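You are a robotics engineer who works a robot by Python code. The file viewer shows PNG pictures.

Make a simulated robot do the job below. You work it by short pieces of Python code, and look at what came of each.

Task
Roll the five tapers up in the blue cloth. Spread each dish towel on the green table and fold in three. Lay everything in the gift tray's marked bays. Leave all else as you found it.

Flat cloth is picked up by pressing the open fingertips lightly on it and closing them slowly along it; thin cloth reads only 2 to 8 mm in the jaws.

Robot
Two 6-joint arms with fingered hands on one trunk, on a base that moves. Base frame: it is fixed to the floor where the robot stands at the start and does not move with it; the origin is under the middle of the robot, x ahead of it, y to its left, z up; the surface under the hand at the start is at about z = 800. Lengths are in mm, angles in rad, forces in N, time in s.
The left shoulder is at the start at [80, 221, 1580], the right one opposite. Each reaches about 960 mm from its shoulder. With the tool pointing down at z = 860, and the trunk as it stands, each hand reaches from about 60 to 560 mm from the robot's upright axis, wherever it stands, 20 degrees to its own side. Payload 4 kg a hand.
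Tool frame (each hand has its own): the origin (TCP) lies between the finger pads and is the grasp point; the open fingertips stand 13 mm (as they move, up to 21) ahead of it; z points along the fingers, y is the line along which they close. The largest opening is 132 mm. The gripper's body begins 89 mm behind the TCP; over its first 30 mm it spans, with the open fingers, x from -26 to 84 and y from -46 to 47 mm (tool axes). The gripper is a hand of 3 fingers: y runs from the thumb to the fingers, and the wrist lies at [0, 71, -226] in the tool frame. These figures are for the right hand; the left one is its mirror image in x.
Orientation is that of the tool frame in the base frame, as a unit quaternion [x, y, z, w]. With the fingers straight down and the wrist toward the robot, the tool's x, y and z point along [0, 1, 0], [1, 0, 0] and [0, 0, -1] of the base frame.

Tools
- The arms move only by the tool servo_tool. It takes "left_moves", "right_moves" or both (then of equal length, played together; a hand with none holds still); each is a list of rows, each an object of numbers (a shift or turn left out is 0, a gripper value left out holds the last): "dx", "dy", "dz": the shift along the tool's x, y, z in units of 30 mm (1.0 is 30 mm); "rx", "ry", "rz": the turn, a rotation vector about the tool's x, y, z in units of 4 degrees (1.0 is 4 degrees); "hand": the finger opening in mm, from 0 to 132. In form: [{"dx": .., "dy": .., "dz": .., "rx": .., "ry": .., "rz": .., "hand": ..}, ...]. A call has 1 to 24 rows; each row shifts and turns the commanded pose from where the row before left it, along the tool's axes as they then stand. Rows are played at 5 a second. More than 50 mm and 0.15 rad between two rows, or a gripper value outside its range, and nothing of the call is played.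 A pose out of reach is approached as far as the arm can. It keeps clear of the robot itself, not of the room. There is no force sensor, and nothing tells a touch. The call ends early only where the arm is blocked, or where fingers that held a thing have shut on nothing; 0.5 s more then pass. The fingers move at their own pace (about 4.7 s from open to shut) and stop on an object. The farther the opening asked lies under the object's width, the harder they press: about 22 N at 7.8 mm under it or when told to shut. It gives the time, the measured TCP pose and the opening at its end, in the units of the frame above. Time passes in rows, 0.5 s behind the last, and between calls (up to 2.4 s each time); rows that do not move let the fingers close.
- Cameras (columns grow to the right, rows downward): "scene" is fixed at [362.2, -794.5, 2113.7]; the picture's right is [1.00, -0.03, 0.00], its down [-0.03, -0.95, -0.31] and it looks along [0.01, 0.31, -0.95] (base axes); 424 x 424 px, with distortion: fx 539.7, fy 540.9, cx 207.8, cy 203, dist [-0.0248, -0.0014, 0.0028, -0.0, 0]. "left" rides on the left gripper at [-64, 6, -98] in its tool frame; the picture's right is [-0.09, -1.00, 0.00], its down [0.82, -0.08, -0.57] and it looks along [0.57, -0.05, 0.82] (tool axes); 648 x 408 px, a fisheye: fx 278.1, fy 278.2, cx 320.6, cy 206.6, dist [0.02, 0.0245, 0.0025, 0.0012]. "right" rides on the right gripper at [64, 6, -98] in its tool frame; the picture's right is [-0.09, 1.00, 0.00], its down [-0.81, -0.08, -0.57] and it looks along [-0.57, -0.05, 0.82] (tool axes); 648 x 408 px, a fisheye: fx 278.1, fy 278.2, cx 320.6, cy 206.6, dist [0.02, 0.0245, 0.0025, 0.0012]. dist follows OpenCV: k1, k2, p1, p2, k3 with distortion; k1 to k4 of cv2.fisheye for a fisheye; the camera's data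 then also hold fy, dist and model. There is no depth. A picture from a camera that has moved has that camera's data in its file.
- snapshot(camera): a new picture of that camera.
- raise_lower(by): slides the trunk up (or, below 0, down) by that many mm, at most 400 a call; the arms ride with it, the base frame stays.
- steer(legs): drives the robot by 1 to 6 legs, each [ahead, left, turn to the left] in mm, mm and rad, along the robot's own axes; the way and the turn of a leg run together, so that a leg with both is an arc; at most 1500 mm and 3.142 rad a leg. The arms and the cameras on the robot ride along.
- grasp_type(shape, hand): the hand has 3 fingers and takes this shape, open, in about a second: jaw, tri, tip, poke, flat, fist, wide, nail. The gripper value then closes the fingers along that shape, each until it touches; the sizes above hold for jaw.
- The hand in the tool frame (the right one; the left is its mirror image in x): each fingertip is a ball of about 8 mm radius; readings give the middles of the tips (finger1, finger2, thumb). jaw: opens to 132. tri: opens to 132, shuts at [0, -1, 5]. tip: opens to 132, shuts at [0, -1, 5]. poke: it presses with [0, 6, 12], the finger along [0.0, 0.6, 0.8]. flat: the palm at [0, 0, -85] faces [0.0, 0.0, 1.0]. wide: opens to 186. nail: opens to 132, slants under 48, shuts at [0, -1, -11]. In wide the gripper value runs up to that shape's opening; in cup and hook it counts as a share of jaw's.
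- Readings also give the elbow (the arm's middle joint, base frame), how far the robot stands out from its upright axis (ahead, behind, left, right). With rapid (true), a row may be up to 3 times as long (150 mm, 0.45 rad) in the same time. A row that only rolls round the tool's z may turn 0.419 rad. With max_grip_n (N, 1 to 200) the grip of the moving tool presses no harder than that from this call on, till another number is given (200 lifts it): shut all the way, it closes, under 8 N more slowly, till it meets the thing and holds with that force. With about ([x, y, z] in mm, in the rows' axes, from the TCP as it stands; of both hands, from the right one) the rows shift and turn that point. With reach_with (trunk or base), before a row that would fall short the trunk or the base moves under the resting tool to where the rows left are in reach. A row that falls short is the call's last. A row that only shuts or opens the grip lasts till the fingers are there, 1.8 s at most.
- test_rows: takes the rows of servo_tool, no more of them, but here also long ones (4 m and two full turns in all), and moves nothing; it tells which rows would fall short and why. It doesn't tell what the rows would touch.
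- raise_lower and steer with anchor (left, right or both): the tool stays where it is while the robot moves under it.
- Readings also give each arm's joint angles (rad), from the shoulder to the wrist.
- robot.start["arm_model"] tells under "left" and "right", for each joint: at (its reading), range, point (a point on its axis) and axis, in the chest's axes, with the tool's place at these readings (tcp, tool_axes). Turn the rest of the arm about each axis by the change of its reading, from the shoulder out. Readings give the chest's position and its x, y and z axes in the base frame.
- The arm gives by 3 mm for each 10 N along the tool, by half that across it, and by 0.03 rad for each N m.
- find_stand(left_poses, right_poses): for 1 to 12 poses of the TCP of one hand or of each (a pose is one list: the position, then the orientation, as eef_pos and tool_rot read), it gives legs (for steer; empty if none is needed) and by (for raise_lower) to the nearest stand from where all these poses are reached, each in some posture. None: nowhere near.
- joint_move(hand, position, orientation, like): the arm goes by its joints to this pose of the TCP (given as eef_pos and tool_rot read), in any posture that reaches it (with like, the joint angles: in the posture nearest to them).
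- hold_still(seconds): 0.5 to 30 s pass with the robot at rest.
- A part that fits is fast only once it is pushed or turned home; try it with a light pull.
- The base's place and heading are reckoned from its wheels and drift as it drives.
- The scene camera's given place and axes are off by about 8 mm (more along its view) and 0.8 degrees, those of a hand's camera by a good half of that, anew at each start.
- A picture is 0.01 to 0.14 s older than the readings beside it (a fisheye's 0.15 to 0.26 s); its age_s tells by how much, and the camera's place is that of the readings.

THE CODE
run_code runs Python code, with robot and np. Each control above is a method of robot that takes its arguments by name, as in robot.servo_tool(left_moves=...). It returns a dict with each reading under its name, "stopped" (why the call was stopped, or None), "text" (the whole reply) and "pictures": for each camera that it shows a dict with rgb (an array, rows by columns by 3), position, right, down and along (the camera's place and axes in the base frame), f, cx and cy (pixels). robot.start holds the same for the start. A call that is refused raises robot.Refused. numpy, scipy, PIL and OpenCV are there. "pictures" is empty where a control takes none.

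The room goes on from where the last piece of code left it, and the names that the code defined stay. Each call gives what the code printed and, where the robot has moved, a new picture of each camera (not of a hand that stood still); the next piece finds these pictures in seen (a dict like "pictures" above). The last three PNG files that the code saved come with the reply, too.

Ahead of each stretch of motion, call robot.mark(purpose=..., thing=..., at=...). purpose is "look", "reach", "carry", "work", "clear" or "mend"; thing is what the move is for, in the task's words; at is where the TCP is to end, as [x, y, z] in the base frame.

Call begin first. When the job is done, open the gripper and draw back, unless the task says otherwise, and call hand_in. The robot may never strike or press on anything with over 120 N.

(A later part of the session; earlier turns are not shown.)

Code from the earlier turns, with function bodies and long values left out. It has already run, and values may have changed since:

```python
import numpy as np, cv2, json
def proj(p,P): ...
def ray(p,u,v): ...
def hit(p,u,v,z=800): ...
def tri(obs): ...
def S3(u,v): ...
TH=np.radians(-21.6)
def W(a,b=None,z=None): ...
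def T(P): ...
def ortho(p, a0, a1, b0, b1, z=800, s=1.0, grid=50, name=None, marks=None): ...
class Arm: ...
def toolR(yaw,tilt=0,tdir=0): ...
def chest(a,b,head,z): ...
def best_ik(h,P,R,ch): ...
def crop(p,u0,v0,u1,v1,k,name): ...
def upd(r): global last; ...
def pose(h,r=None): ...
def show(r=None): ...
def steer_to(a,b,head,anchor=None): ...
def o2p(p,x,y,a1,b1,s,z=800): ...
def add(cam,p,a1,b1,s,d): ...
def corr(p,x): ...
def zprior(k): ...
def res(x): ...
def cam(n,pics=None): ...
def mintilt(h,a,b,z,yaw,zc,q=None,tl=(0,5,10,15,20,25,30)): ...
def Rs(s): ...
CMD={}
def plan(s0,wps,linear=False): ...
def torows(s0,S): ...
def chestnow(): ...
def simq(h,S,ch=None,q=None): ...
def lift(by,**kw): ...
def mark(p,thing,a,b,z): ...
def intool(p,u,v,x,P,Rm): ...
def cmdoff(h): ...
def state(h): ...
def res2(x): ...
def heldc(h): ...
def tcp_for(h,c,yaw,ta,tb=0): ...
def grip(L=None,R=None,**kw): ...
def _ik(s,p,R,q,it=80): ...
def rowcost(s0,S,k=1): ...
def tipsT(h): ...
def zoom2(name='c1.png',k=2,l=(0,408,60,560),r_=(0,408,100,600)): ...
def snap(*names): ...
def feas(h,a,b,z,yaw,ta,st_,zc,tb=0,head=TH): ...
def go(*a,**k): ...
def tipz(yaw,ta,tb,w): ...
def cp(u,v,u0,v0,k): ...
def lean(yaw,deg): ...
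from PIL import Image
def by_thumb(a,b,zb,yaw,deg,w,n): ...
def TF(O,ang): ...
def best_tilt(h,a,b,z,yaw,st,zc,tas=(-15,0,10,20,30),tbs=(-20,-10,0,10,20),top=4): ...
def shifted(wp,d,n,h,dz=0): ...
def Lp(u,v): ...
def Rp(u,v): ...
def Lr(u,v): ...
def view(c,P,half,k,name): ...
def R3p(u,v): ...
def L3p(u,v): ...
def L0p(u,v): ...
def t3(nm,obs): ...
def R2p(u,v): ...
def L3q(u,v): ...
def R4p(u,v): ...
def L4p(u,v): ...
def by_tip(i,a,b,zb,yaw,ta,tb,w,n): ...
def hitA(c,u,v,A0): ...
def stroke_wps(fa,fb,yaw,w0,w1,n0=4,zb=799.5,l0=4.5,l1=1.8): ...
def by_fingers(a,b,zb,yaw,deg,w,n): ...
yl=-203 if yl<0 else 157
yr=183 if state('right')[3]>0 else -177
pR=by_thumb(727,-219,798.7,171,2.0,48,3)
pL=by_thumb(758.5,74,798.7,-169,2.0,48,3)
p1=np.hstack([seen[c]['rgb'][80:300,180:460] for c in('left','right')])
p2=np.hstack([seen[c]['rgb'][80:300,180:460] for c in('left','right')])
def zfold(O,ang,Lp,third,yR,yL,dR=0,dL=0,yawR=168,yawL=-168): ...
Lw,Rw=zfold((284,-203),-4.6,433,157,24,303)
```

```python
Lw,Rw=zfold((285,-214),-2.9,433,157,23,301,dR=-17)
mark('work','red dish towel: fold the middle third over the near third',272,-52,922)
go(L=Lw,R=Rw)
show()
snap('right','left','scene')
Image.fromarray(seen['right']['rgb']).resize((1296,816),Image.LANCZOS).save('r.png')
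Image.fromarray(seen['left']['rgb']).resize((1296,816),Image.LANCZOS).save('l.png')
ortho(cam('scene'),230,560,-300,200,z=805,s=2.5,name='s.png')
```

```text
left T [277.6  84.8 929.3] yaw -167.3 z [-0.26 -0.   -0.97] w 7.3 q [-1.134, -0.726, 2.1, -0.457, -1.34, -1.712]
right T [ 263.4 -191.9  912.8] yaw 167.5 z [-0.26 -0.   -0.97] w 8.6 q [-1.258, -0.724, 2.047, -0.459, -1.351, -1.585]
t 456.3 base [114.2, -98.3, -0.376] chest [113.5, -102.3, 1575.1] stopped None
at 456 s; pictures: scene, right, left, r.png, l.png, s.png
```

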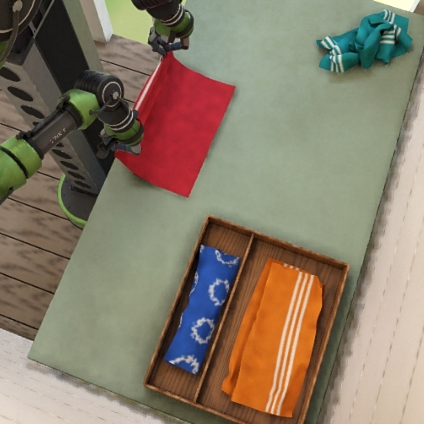

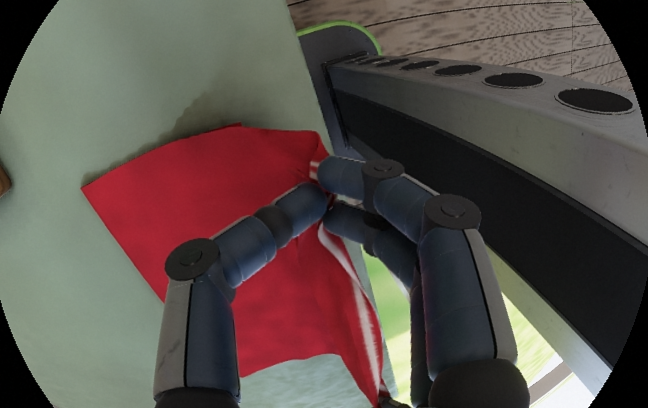

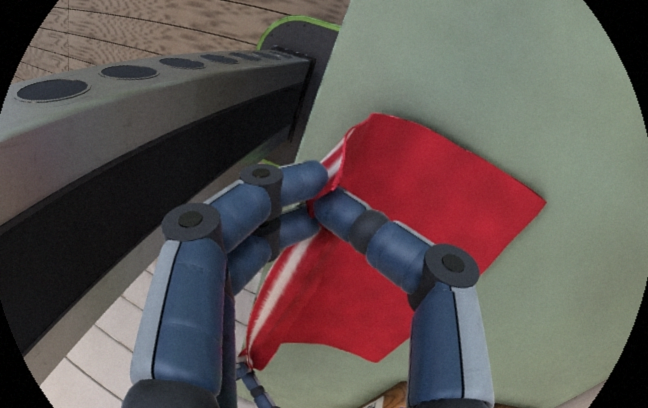

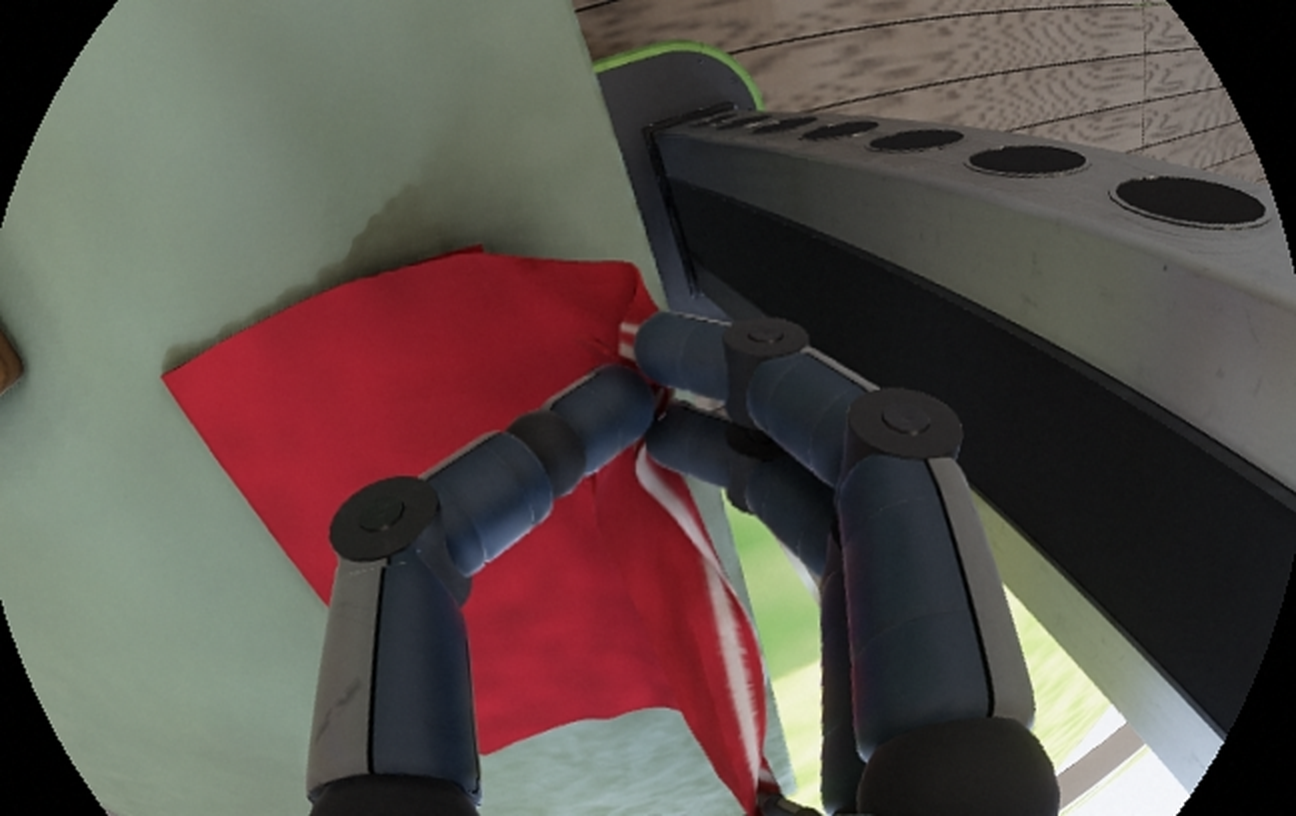

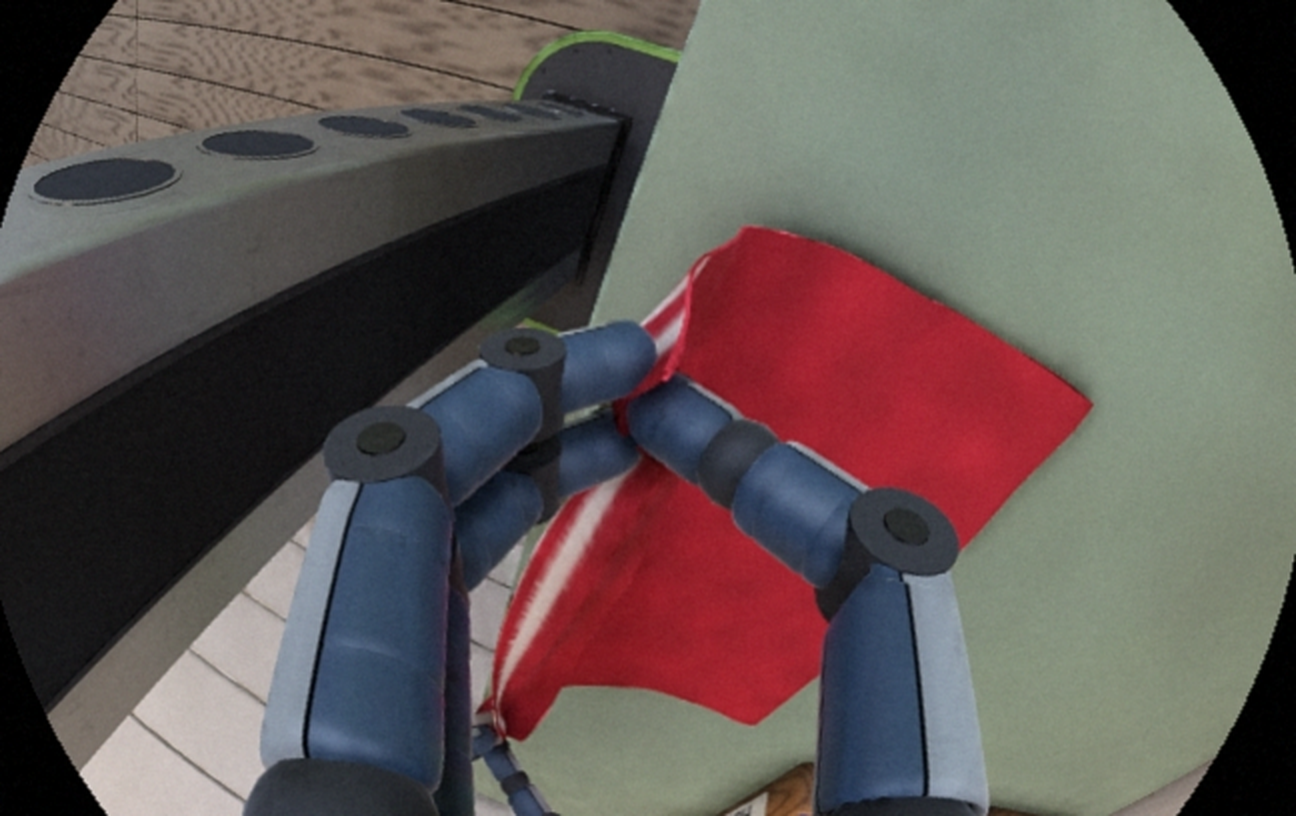

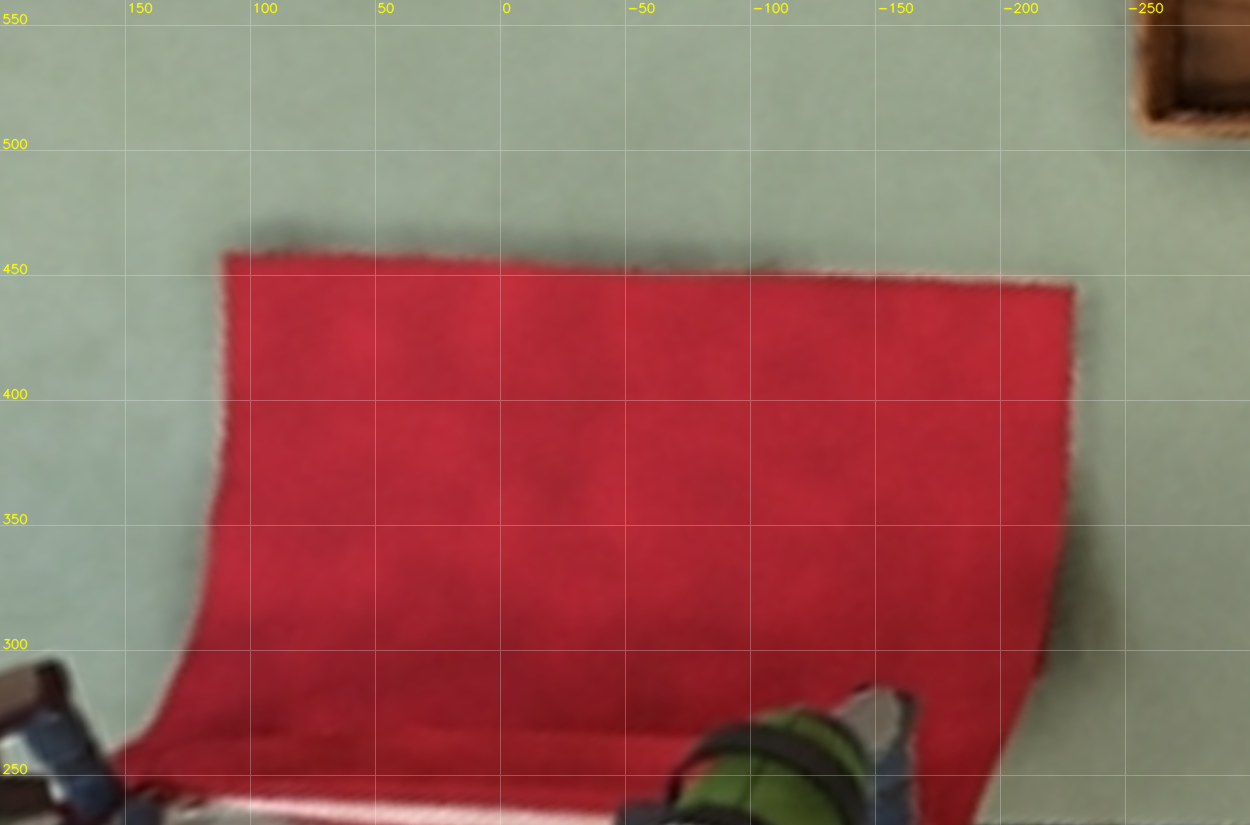

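```python
F=TF((288,-217),-2.5)
Lw=[dict(n=2,z=926,ta=-8,**F(18,303)),dict(n=2,z=895,ta=2,**F(65,303)),dict(n=2,z=862,ta=12,**F(98,303)),dict(n=3,z=832,ta=20,**F(119,303))]
Rw=[dict(n=2,z=909,ta=-8,**F(15,24)),dict(n=2,z=882,ta=2,**F(56,24)),dict(n=2,z=856,ta=12,**F(84,24)),dict(n=3,z=832,ta=20,**F(103,24))]
mark('work','red dish towel: lay the last third on top',405,-57,832)
go(L=Lw,R=Rw)
snap('scene');ortho(cam('scene'),230,560,-300,200,z=808,s=2.5,name='s0.png')
mark('clear','red dish towel: let the hem go',430,-57,872)
Lw=[dict(n=6,h=36,z=838,**F(127,303)),dict(n=2,z=858,h=46,**F(136,303)),dict(n=2,z=875,h=56,ta=8,**F(136,300))]
Rw=[dict(n=6,h=36,z=838,**F(111,24)),dict(n=2,z=858,h=46,**F(122,24)),dict(n=2,z=875,h=56,ta=8,**F(132,27))]
go(L=Lw,R=Rw)
show()
snap('right','left','scene')
ortho(cam('right'),270,500,-270,-60,z=808,s=4,name='r.png')
ortho(cam('left'),270,500,-50,160,z=808,s=4,name='l.png')
ortho(cam('scene'),230,560,-300,200,z=808,s=2.5,name='s.png')
```

```text
left T [437.2  75.8 875.2] yaw -167.5 z [ 0.14 -0.   -0.99] w 55.4 q [-0.749, -0.531, 1.784, -0.873, -0.89, -1.719]
right T [ 421.7 -196.4  874.8] yaw 168.2 z [ 0.14  0.01 -0.99] w 54.9 q [-0.749, -0.583, 1.805, -0.89, -0.862, -1.698]
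t 462.6 base [114.2, -98.3, -0.376] chest [114.0, -102.5, 1575.1] stopped None
at 463 s; pictures: scene, right, left, r.png, l.png, s.png
```

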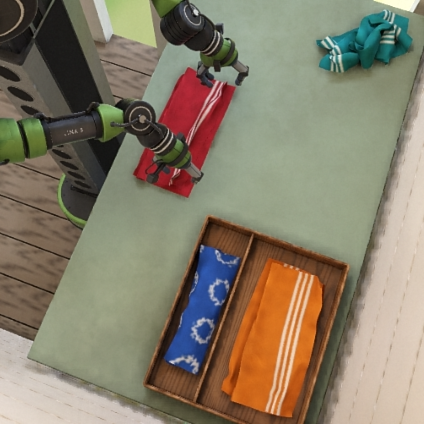

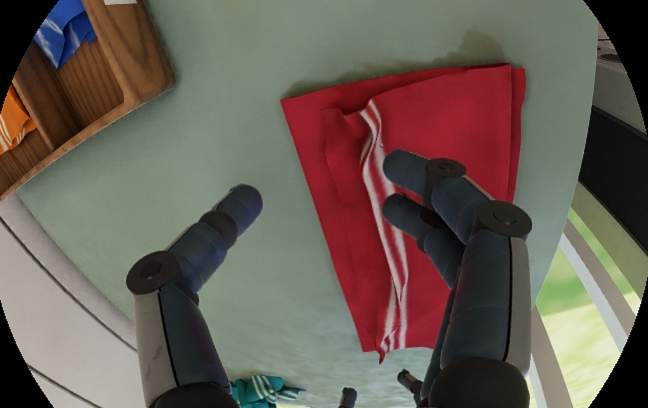

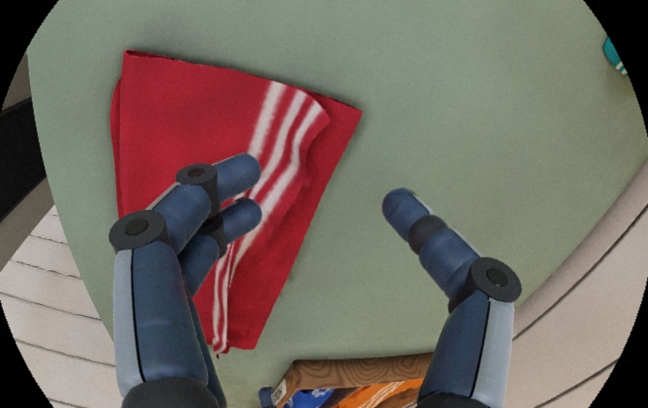

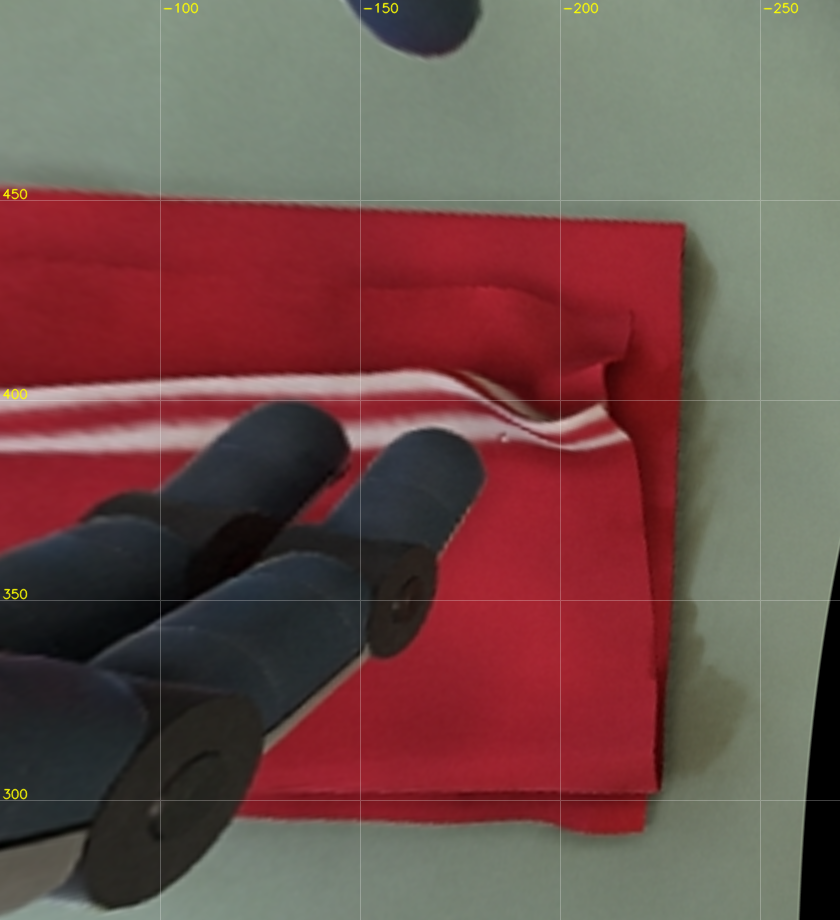

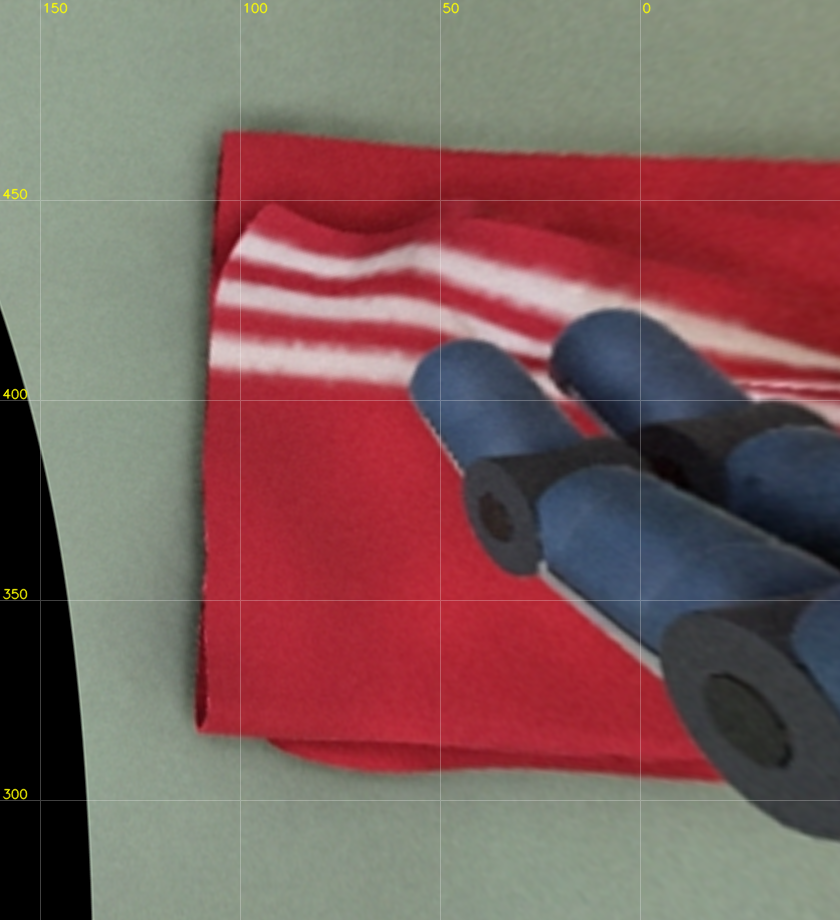

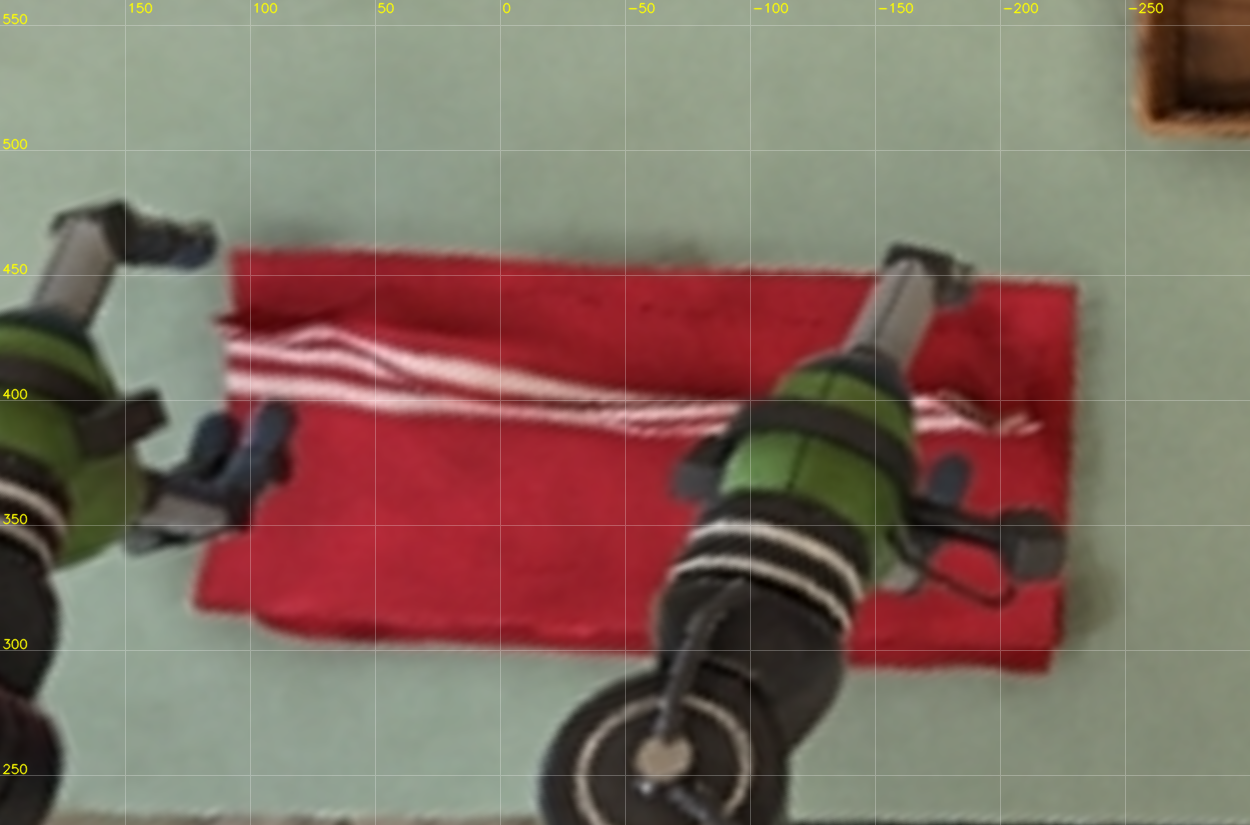

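```python
def spread_wps(ta_,tb_,yaw,w0,w1,thumb_go,n0=4,zb=802.5):
    d=np.array([np.cos(np.radians(yaw)),np.sin(np.radians(yaw))]);t0=np.array([ta_,tb_]);t1=t0-d*thumb_go
    n=int(np.ceil((w1-w0)/5.2))
    return [by_thumb(*t0,835,yaw,1.5,w0,n0),by_thumb(*t0,zb,yaw,1.5,w0,3),by_thumb(*t1,zb,yaw,1.2,w1,n),by_thumb(t1[0]+8,t1[1],zb+40,yaw,2,w1,3)]
mark('work','red dish towel: smooth the top layer',410,-70,817)
go(L=spread_wps(441,50,-176,32,58,14,n0=5),R=spread_wps(419,-188,176,32,58,14,n0=5))
snap('right','left','scene')
ortho(cam('right'),270,500,-270,-60,z=808,s=4,name='r.png')
ortho(cam('left'),270,500,-50,160,z=808,s=4,name='l.png')
ortho(cam('scene'),230,560,-300,200,z=808,s=2.5,name='s.png')
```

```text
at 467 s; pictures: scene, right, left, r.png, l.png, s.png
```

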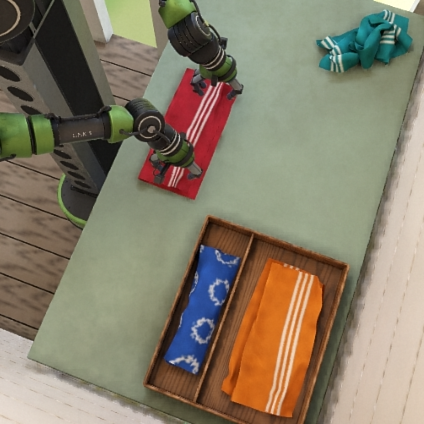

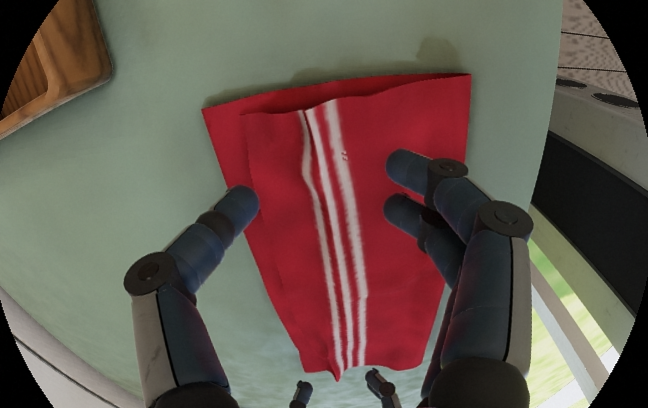

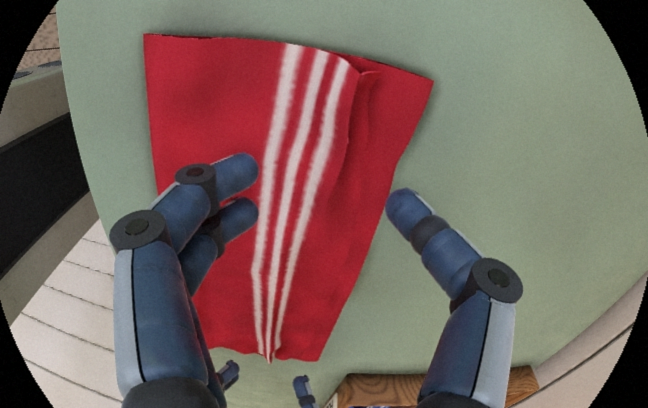

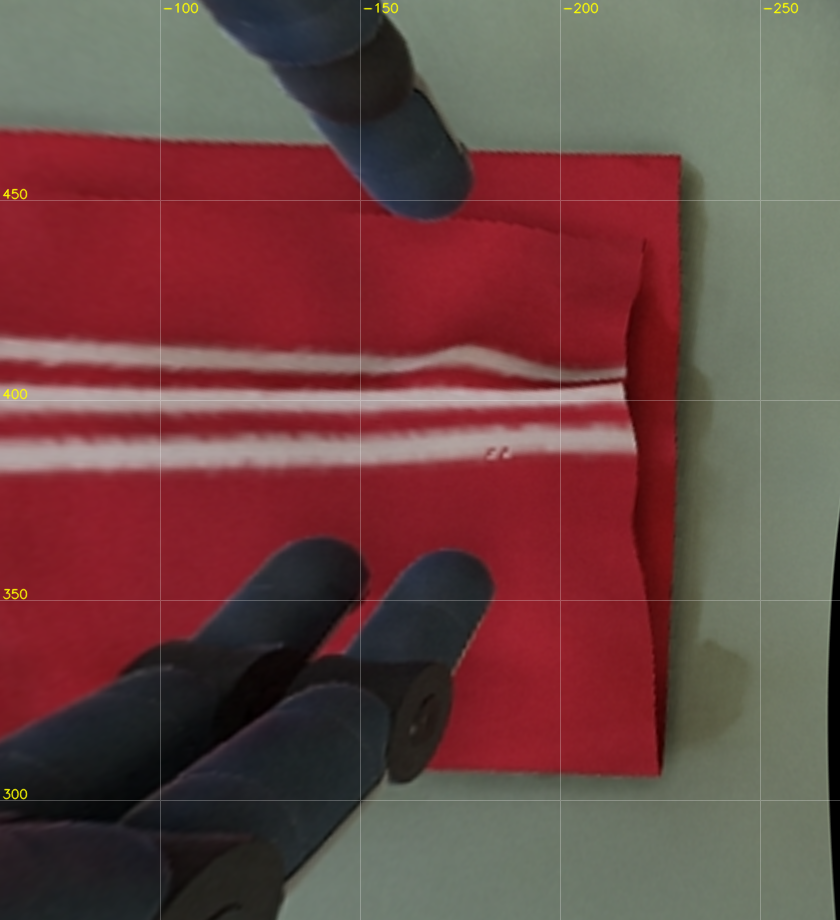

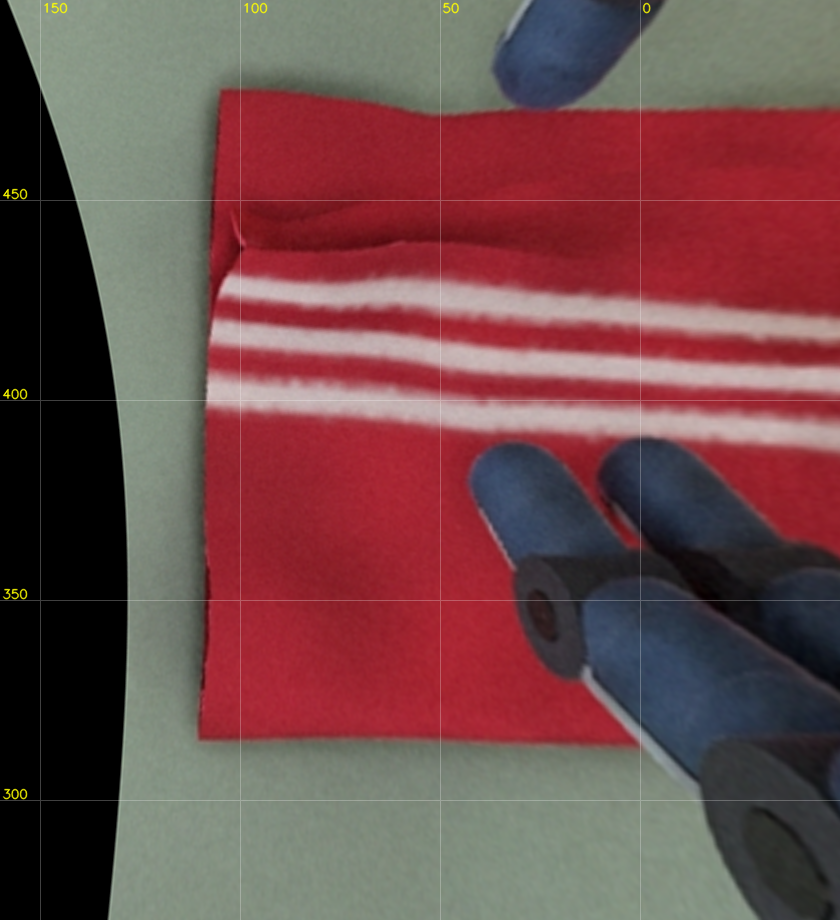

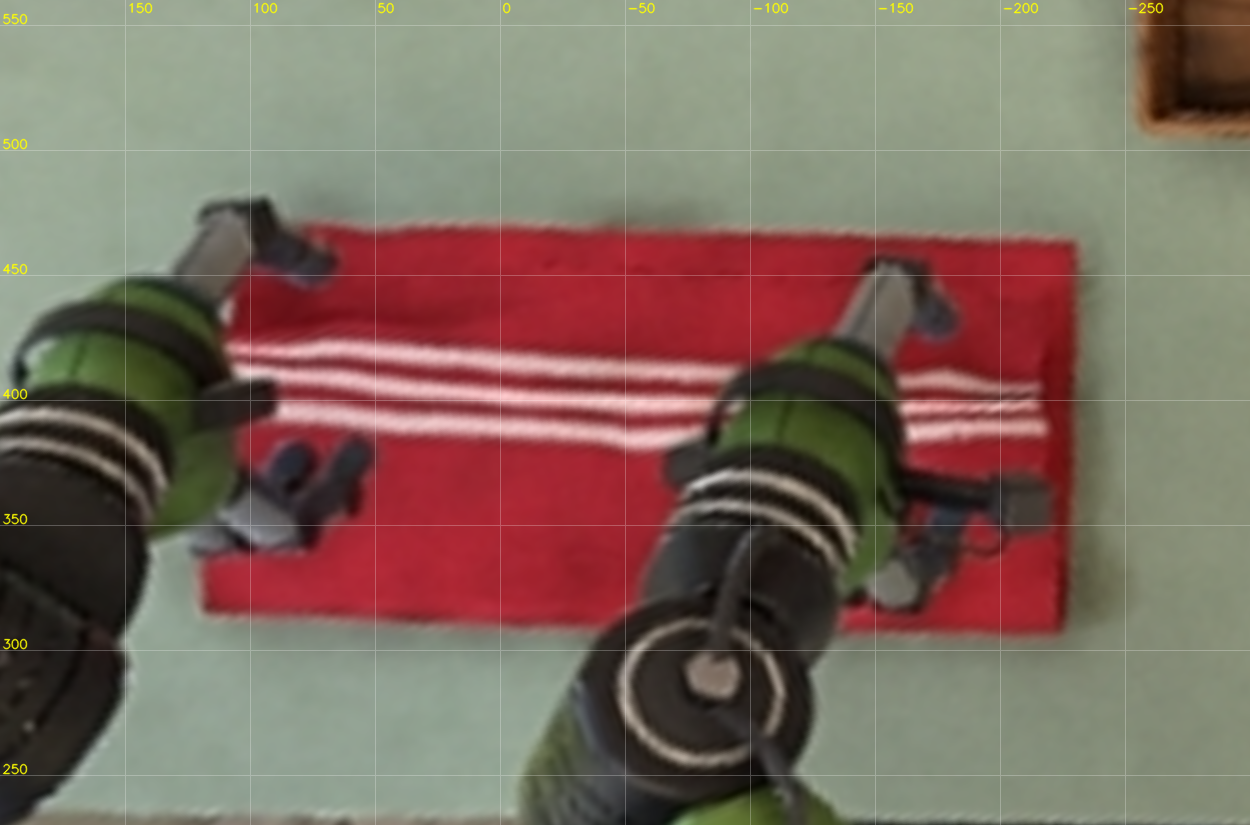

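```python
mark('reach','folded red dish towel',444,-61,813)
pR=by_thumb(472,-201,798.5,170,2.4,52,3);pL=by_thumb(485,77,798.5,-172,2.4,52,3)
go(R=[by_thumb(473,-201,824,170,2.4,52,4),pR],L=[by_thumb(486,77,824,-172,2.4,52,4),pL])
print(cmdoff('left'),cmdoff('right'))
snap('right','left');p1=np.hstack([seen[c]['rgb'][80:300,180:460] for c in('left','right')])
go(R=[shifted(pR,0,8,19,-.7)],L=[shifted(pL,0,8,19,-.7)])
print(cmdoff('left'),cmdoff('right'));show()
snap('right','left');p2=np.hstack([seen[c]['rgb'][80:300,180:460] for c in('left','right')])
Image.fromarray(np.vstack([p1,p2])).resize((1400,1100),Image.LANCZOS).save('r.png')
```

```text
[-0.64558251 -0.32330948 -4.02845506] [-0.51975683  0.49748498 -3.70981369]
[ 0.03147693  0.67165156 -2.53014763] [-0.31350644 -0.18232403 -2.96524433]
left T [451.8  71.8 814.4] yaw -172.2 z [-0.05 -0.   -1.  ] w 13.5 q [-0.552, -0.372, 1.539, -0.613, -0.735, -2.08]
right T [ 439.5 -194.9  814.4] yaw 169.9 z [-0.05  0.01 -1.  ] w 15.1 q [-0.517, -0.414, 1.566, -0.623, -0.724, -2.063]
t 471.2 base [114.2, -98.3, -0.376] chest [113.0, -101.9, 1575.2] stopped None
at 471 s; pictures: scene, right, left, r.png
```

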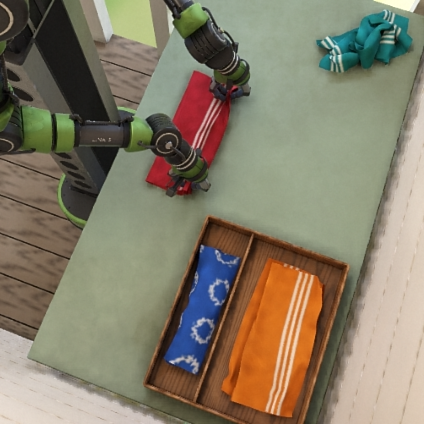

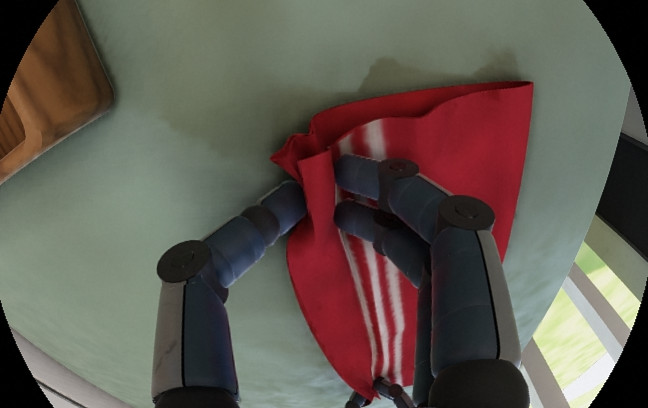

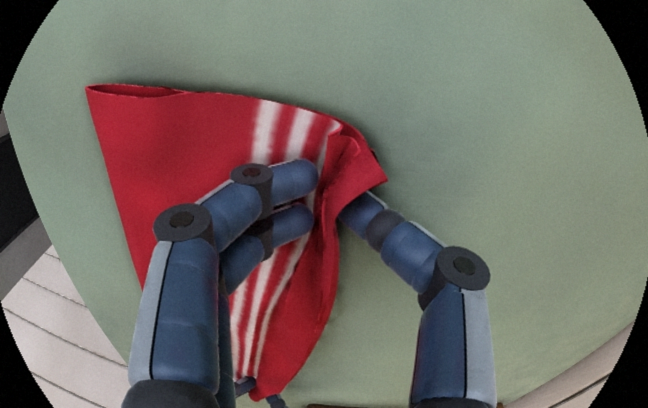

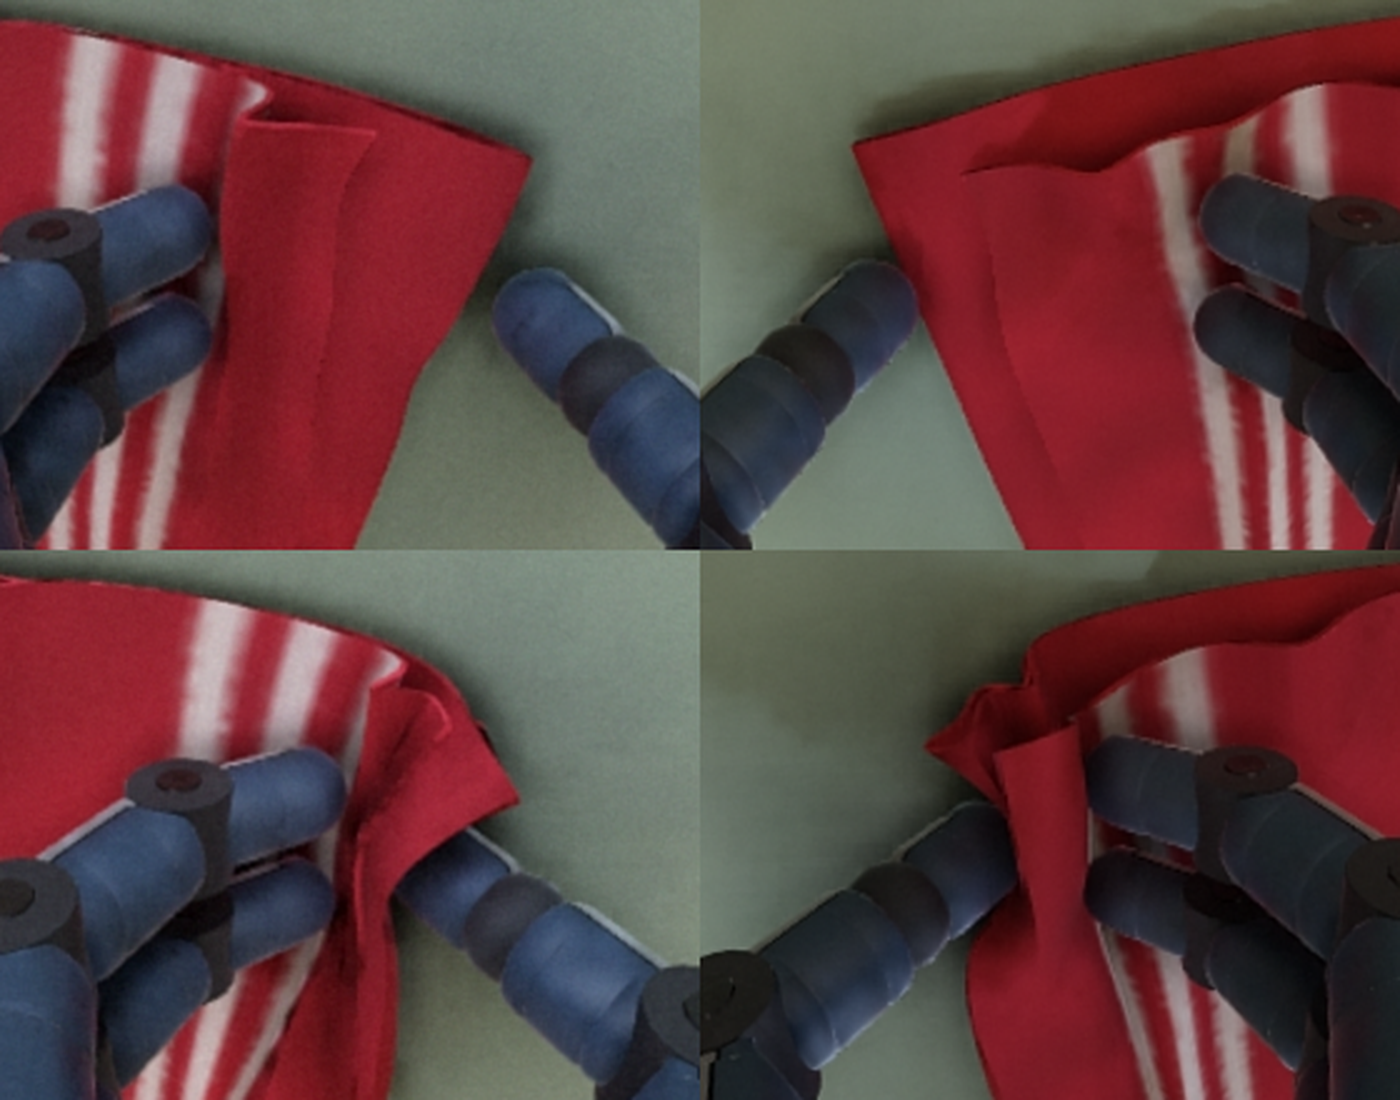

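```python
grip(L=0,R=0)
mark('carry','folded red dish towel',497,-75,1040)
go(L=[dict(n=2,z=840,a=449,b=71),dict(n=3,z=900,a=436,b=69,ta=0,tb=0),dict(n=2,a=440,b=66,z=960),dict(n=4,a=500,b=52,z=1040,ta=6,yaw=-170)],
   R=[dict(n=2,z=840,a=438,b=-194),dict(n=3,z=900,a=428,b=-194,ta=0,tb=0,yaw=166),dict(n=2,a=436,b=-198,z=960),dict(n=4,a=500,b=-212,z=1040,ta=6,yaw=162)])
show()
snap('right','left','scene')
Image.fromarray(seen['right']['rgb']).resize((1296,816)).save('r.png')
Image.fromarray(seen['left']['rgb']).resize((1296,816)).save('l.png')
crop(seen['scene'],150,20,310,220,5,'s.png')
```

```text
left T [ 500.1   51.  1039.9] yaw -169.9 z [ 0.1   0.   -0.99] w 10.9 q [-0.613, -0.415, 2.215, -0.562, -1.223, -2.311]
right T [ 500.  -212.1 1040.6] yaw 162.1 z [ 0.1  -0.   -0.99] w 13.0 q [-0.426, -0.475, 2.255, -0.529, -1.175, -2.342]
t 474.8 base [114.1, -98.3, -0.376] chest [114.0, -102.4, 1575.1] stopped None
at 476 s; pictures: scene, right, left, r.png, l.png, s.png
```

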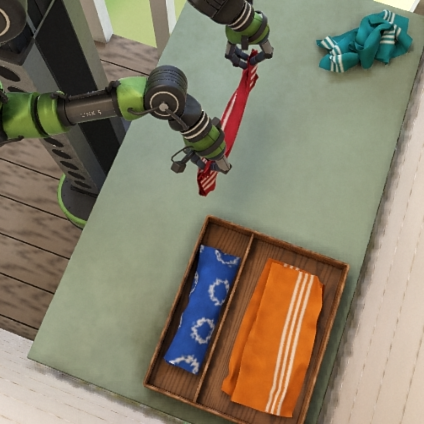

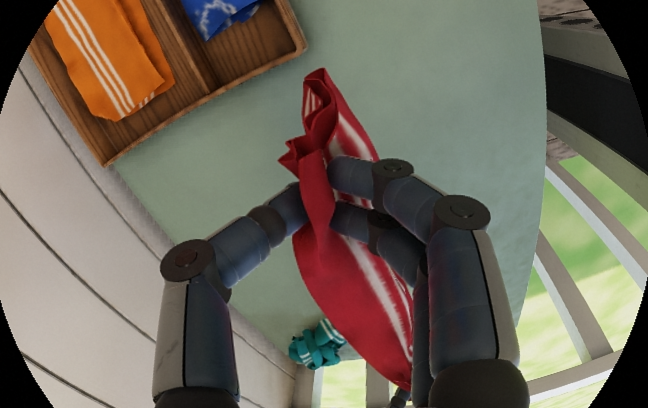

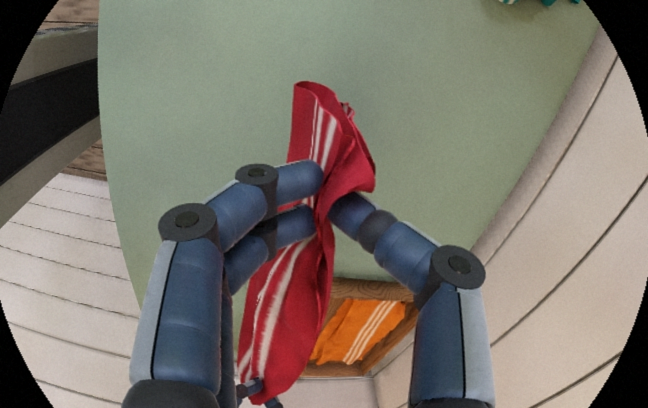

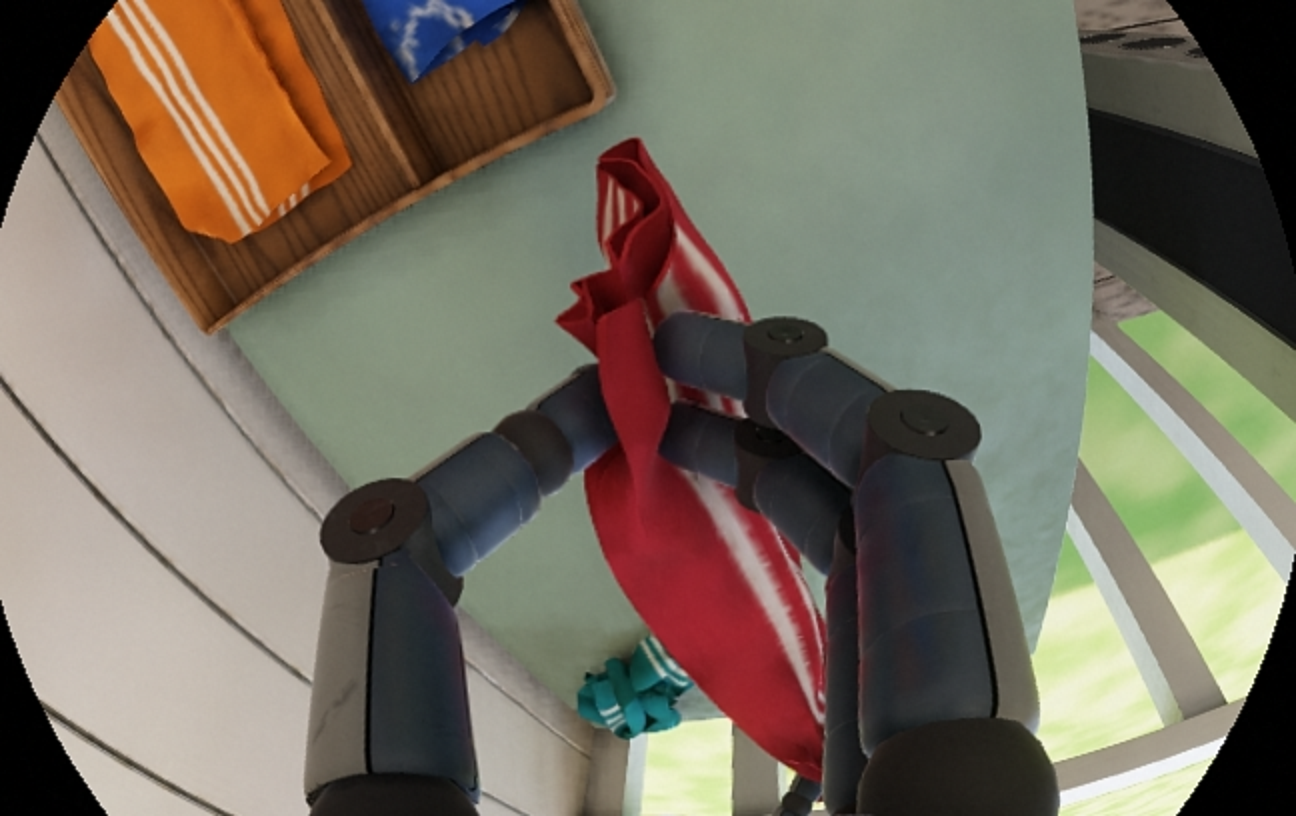

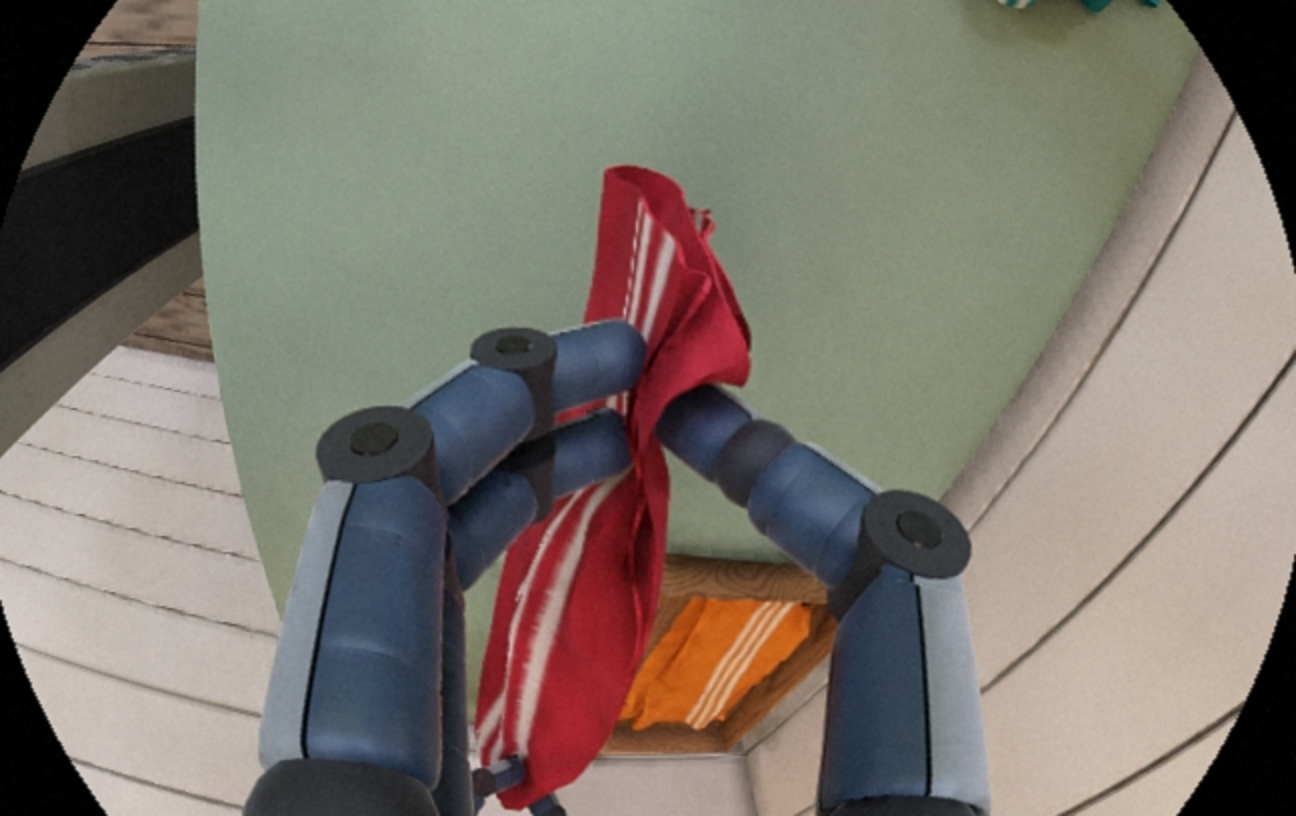

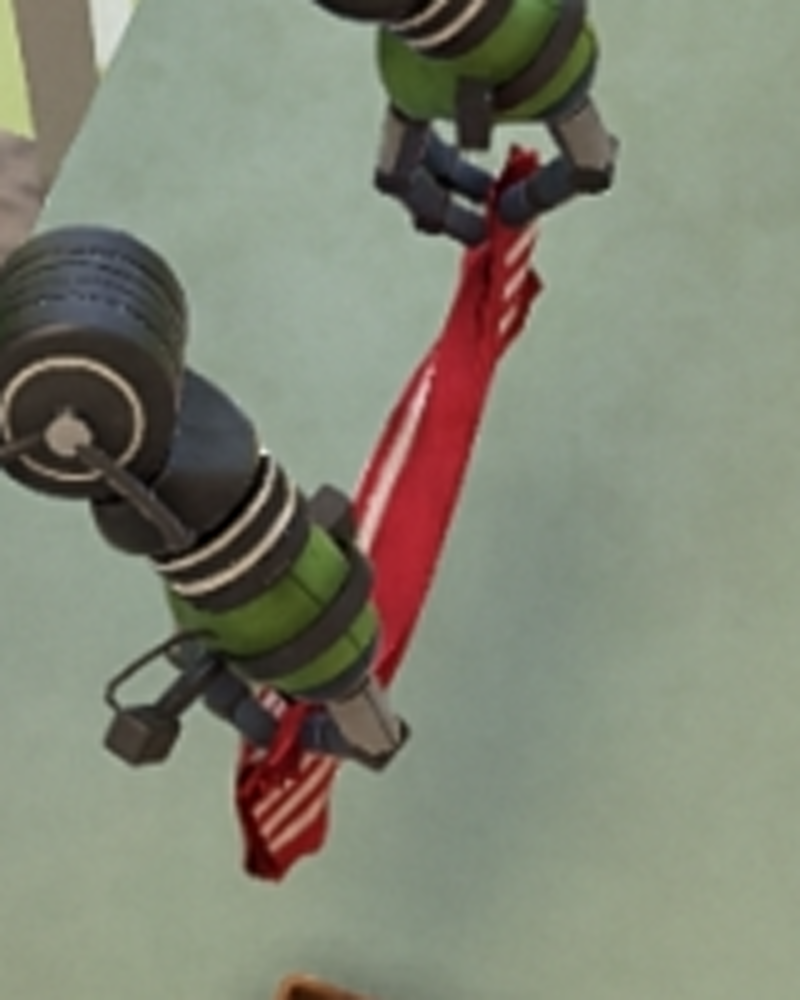

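```python
mark('carry','folded red dish towel to the TOWELS bay',660,-482,1065)
steer_to(142,-345,TH);CMD.clear()
go(L=[dict(n=8,a=662,b=-351,z=1068,ta=8,yaw=-170)],R=[dict(n=8,a=660,b=-614,z=1066,ta=8,yaw=158)])
show()
snap('right','left','scene')
ortho(cam('right'),480,900,-720,-230,z=852,s=2,name='r.png')
ortho(cam('left'),480,900,-720,-230,z=852,s=2,name='l.png')
```

```text
left T [ 661.7 -351.1 1067.5] yaw -169.8 z [ 0.14  0.01 -0.99] w 10.9 q [-0.613, 0.101, 1.803, -0.571, -1.283, -2.36]
right T [ 660.1 -614.4 1065.4] yaw 157.9 z [ 0.14 -0.   -0.99] w 13.0 q [0.051, -0.089, 2.012, -0.232, -1.122, -2.777]
t 481.5 base [7.5, -377.6, -0.375] chest [6.5, -379.4, 1575.2] stopped None
at 482 s; pictures: scene, right, left, r.png, l.png
```

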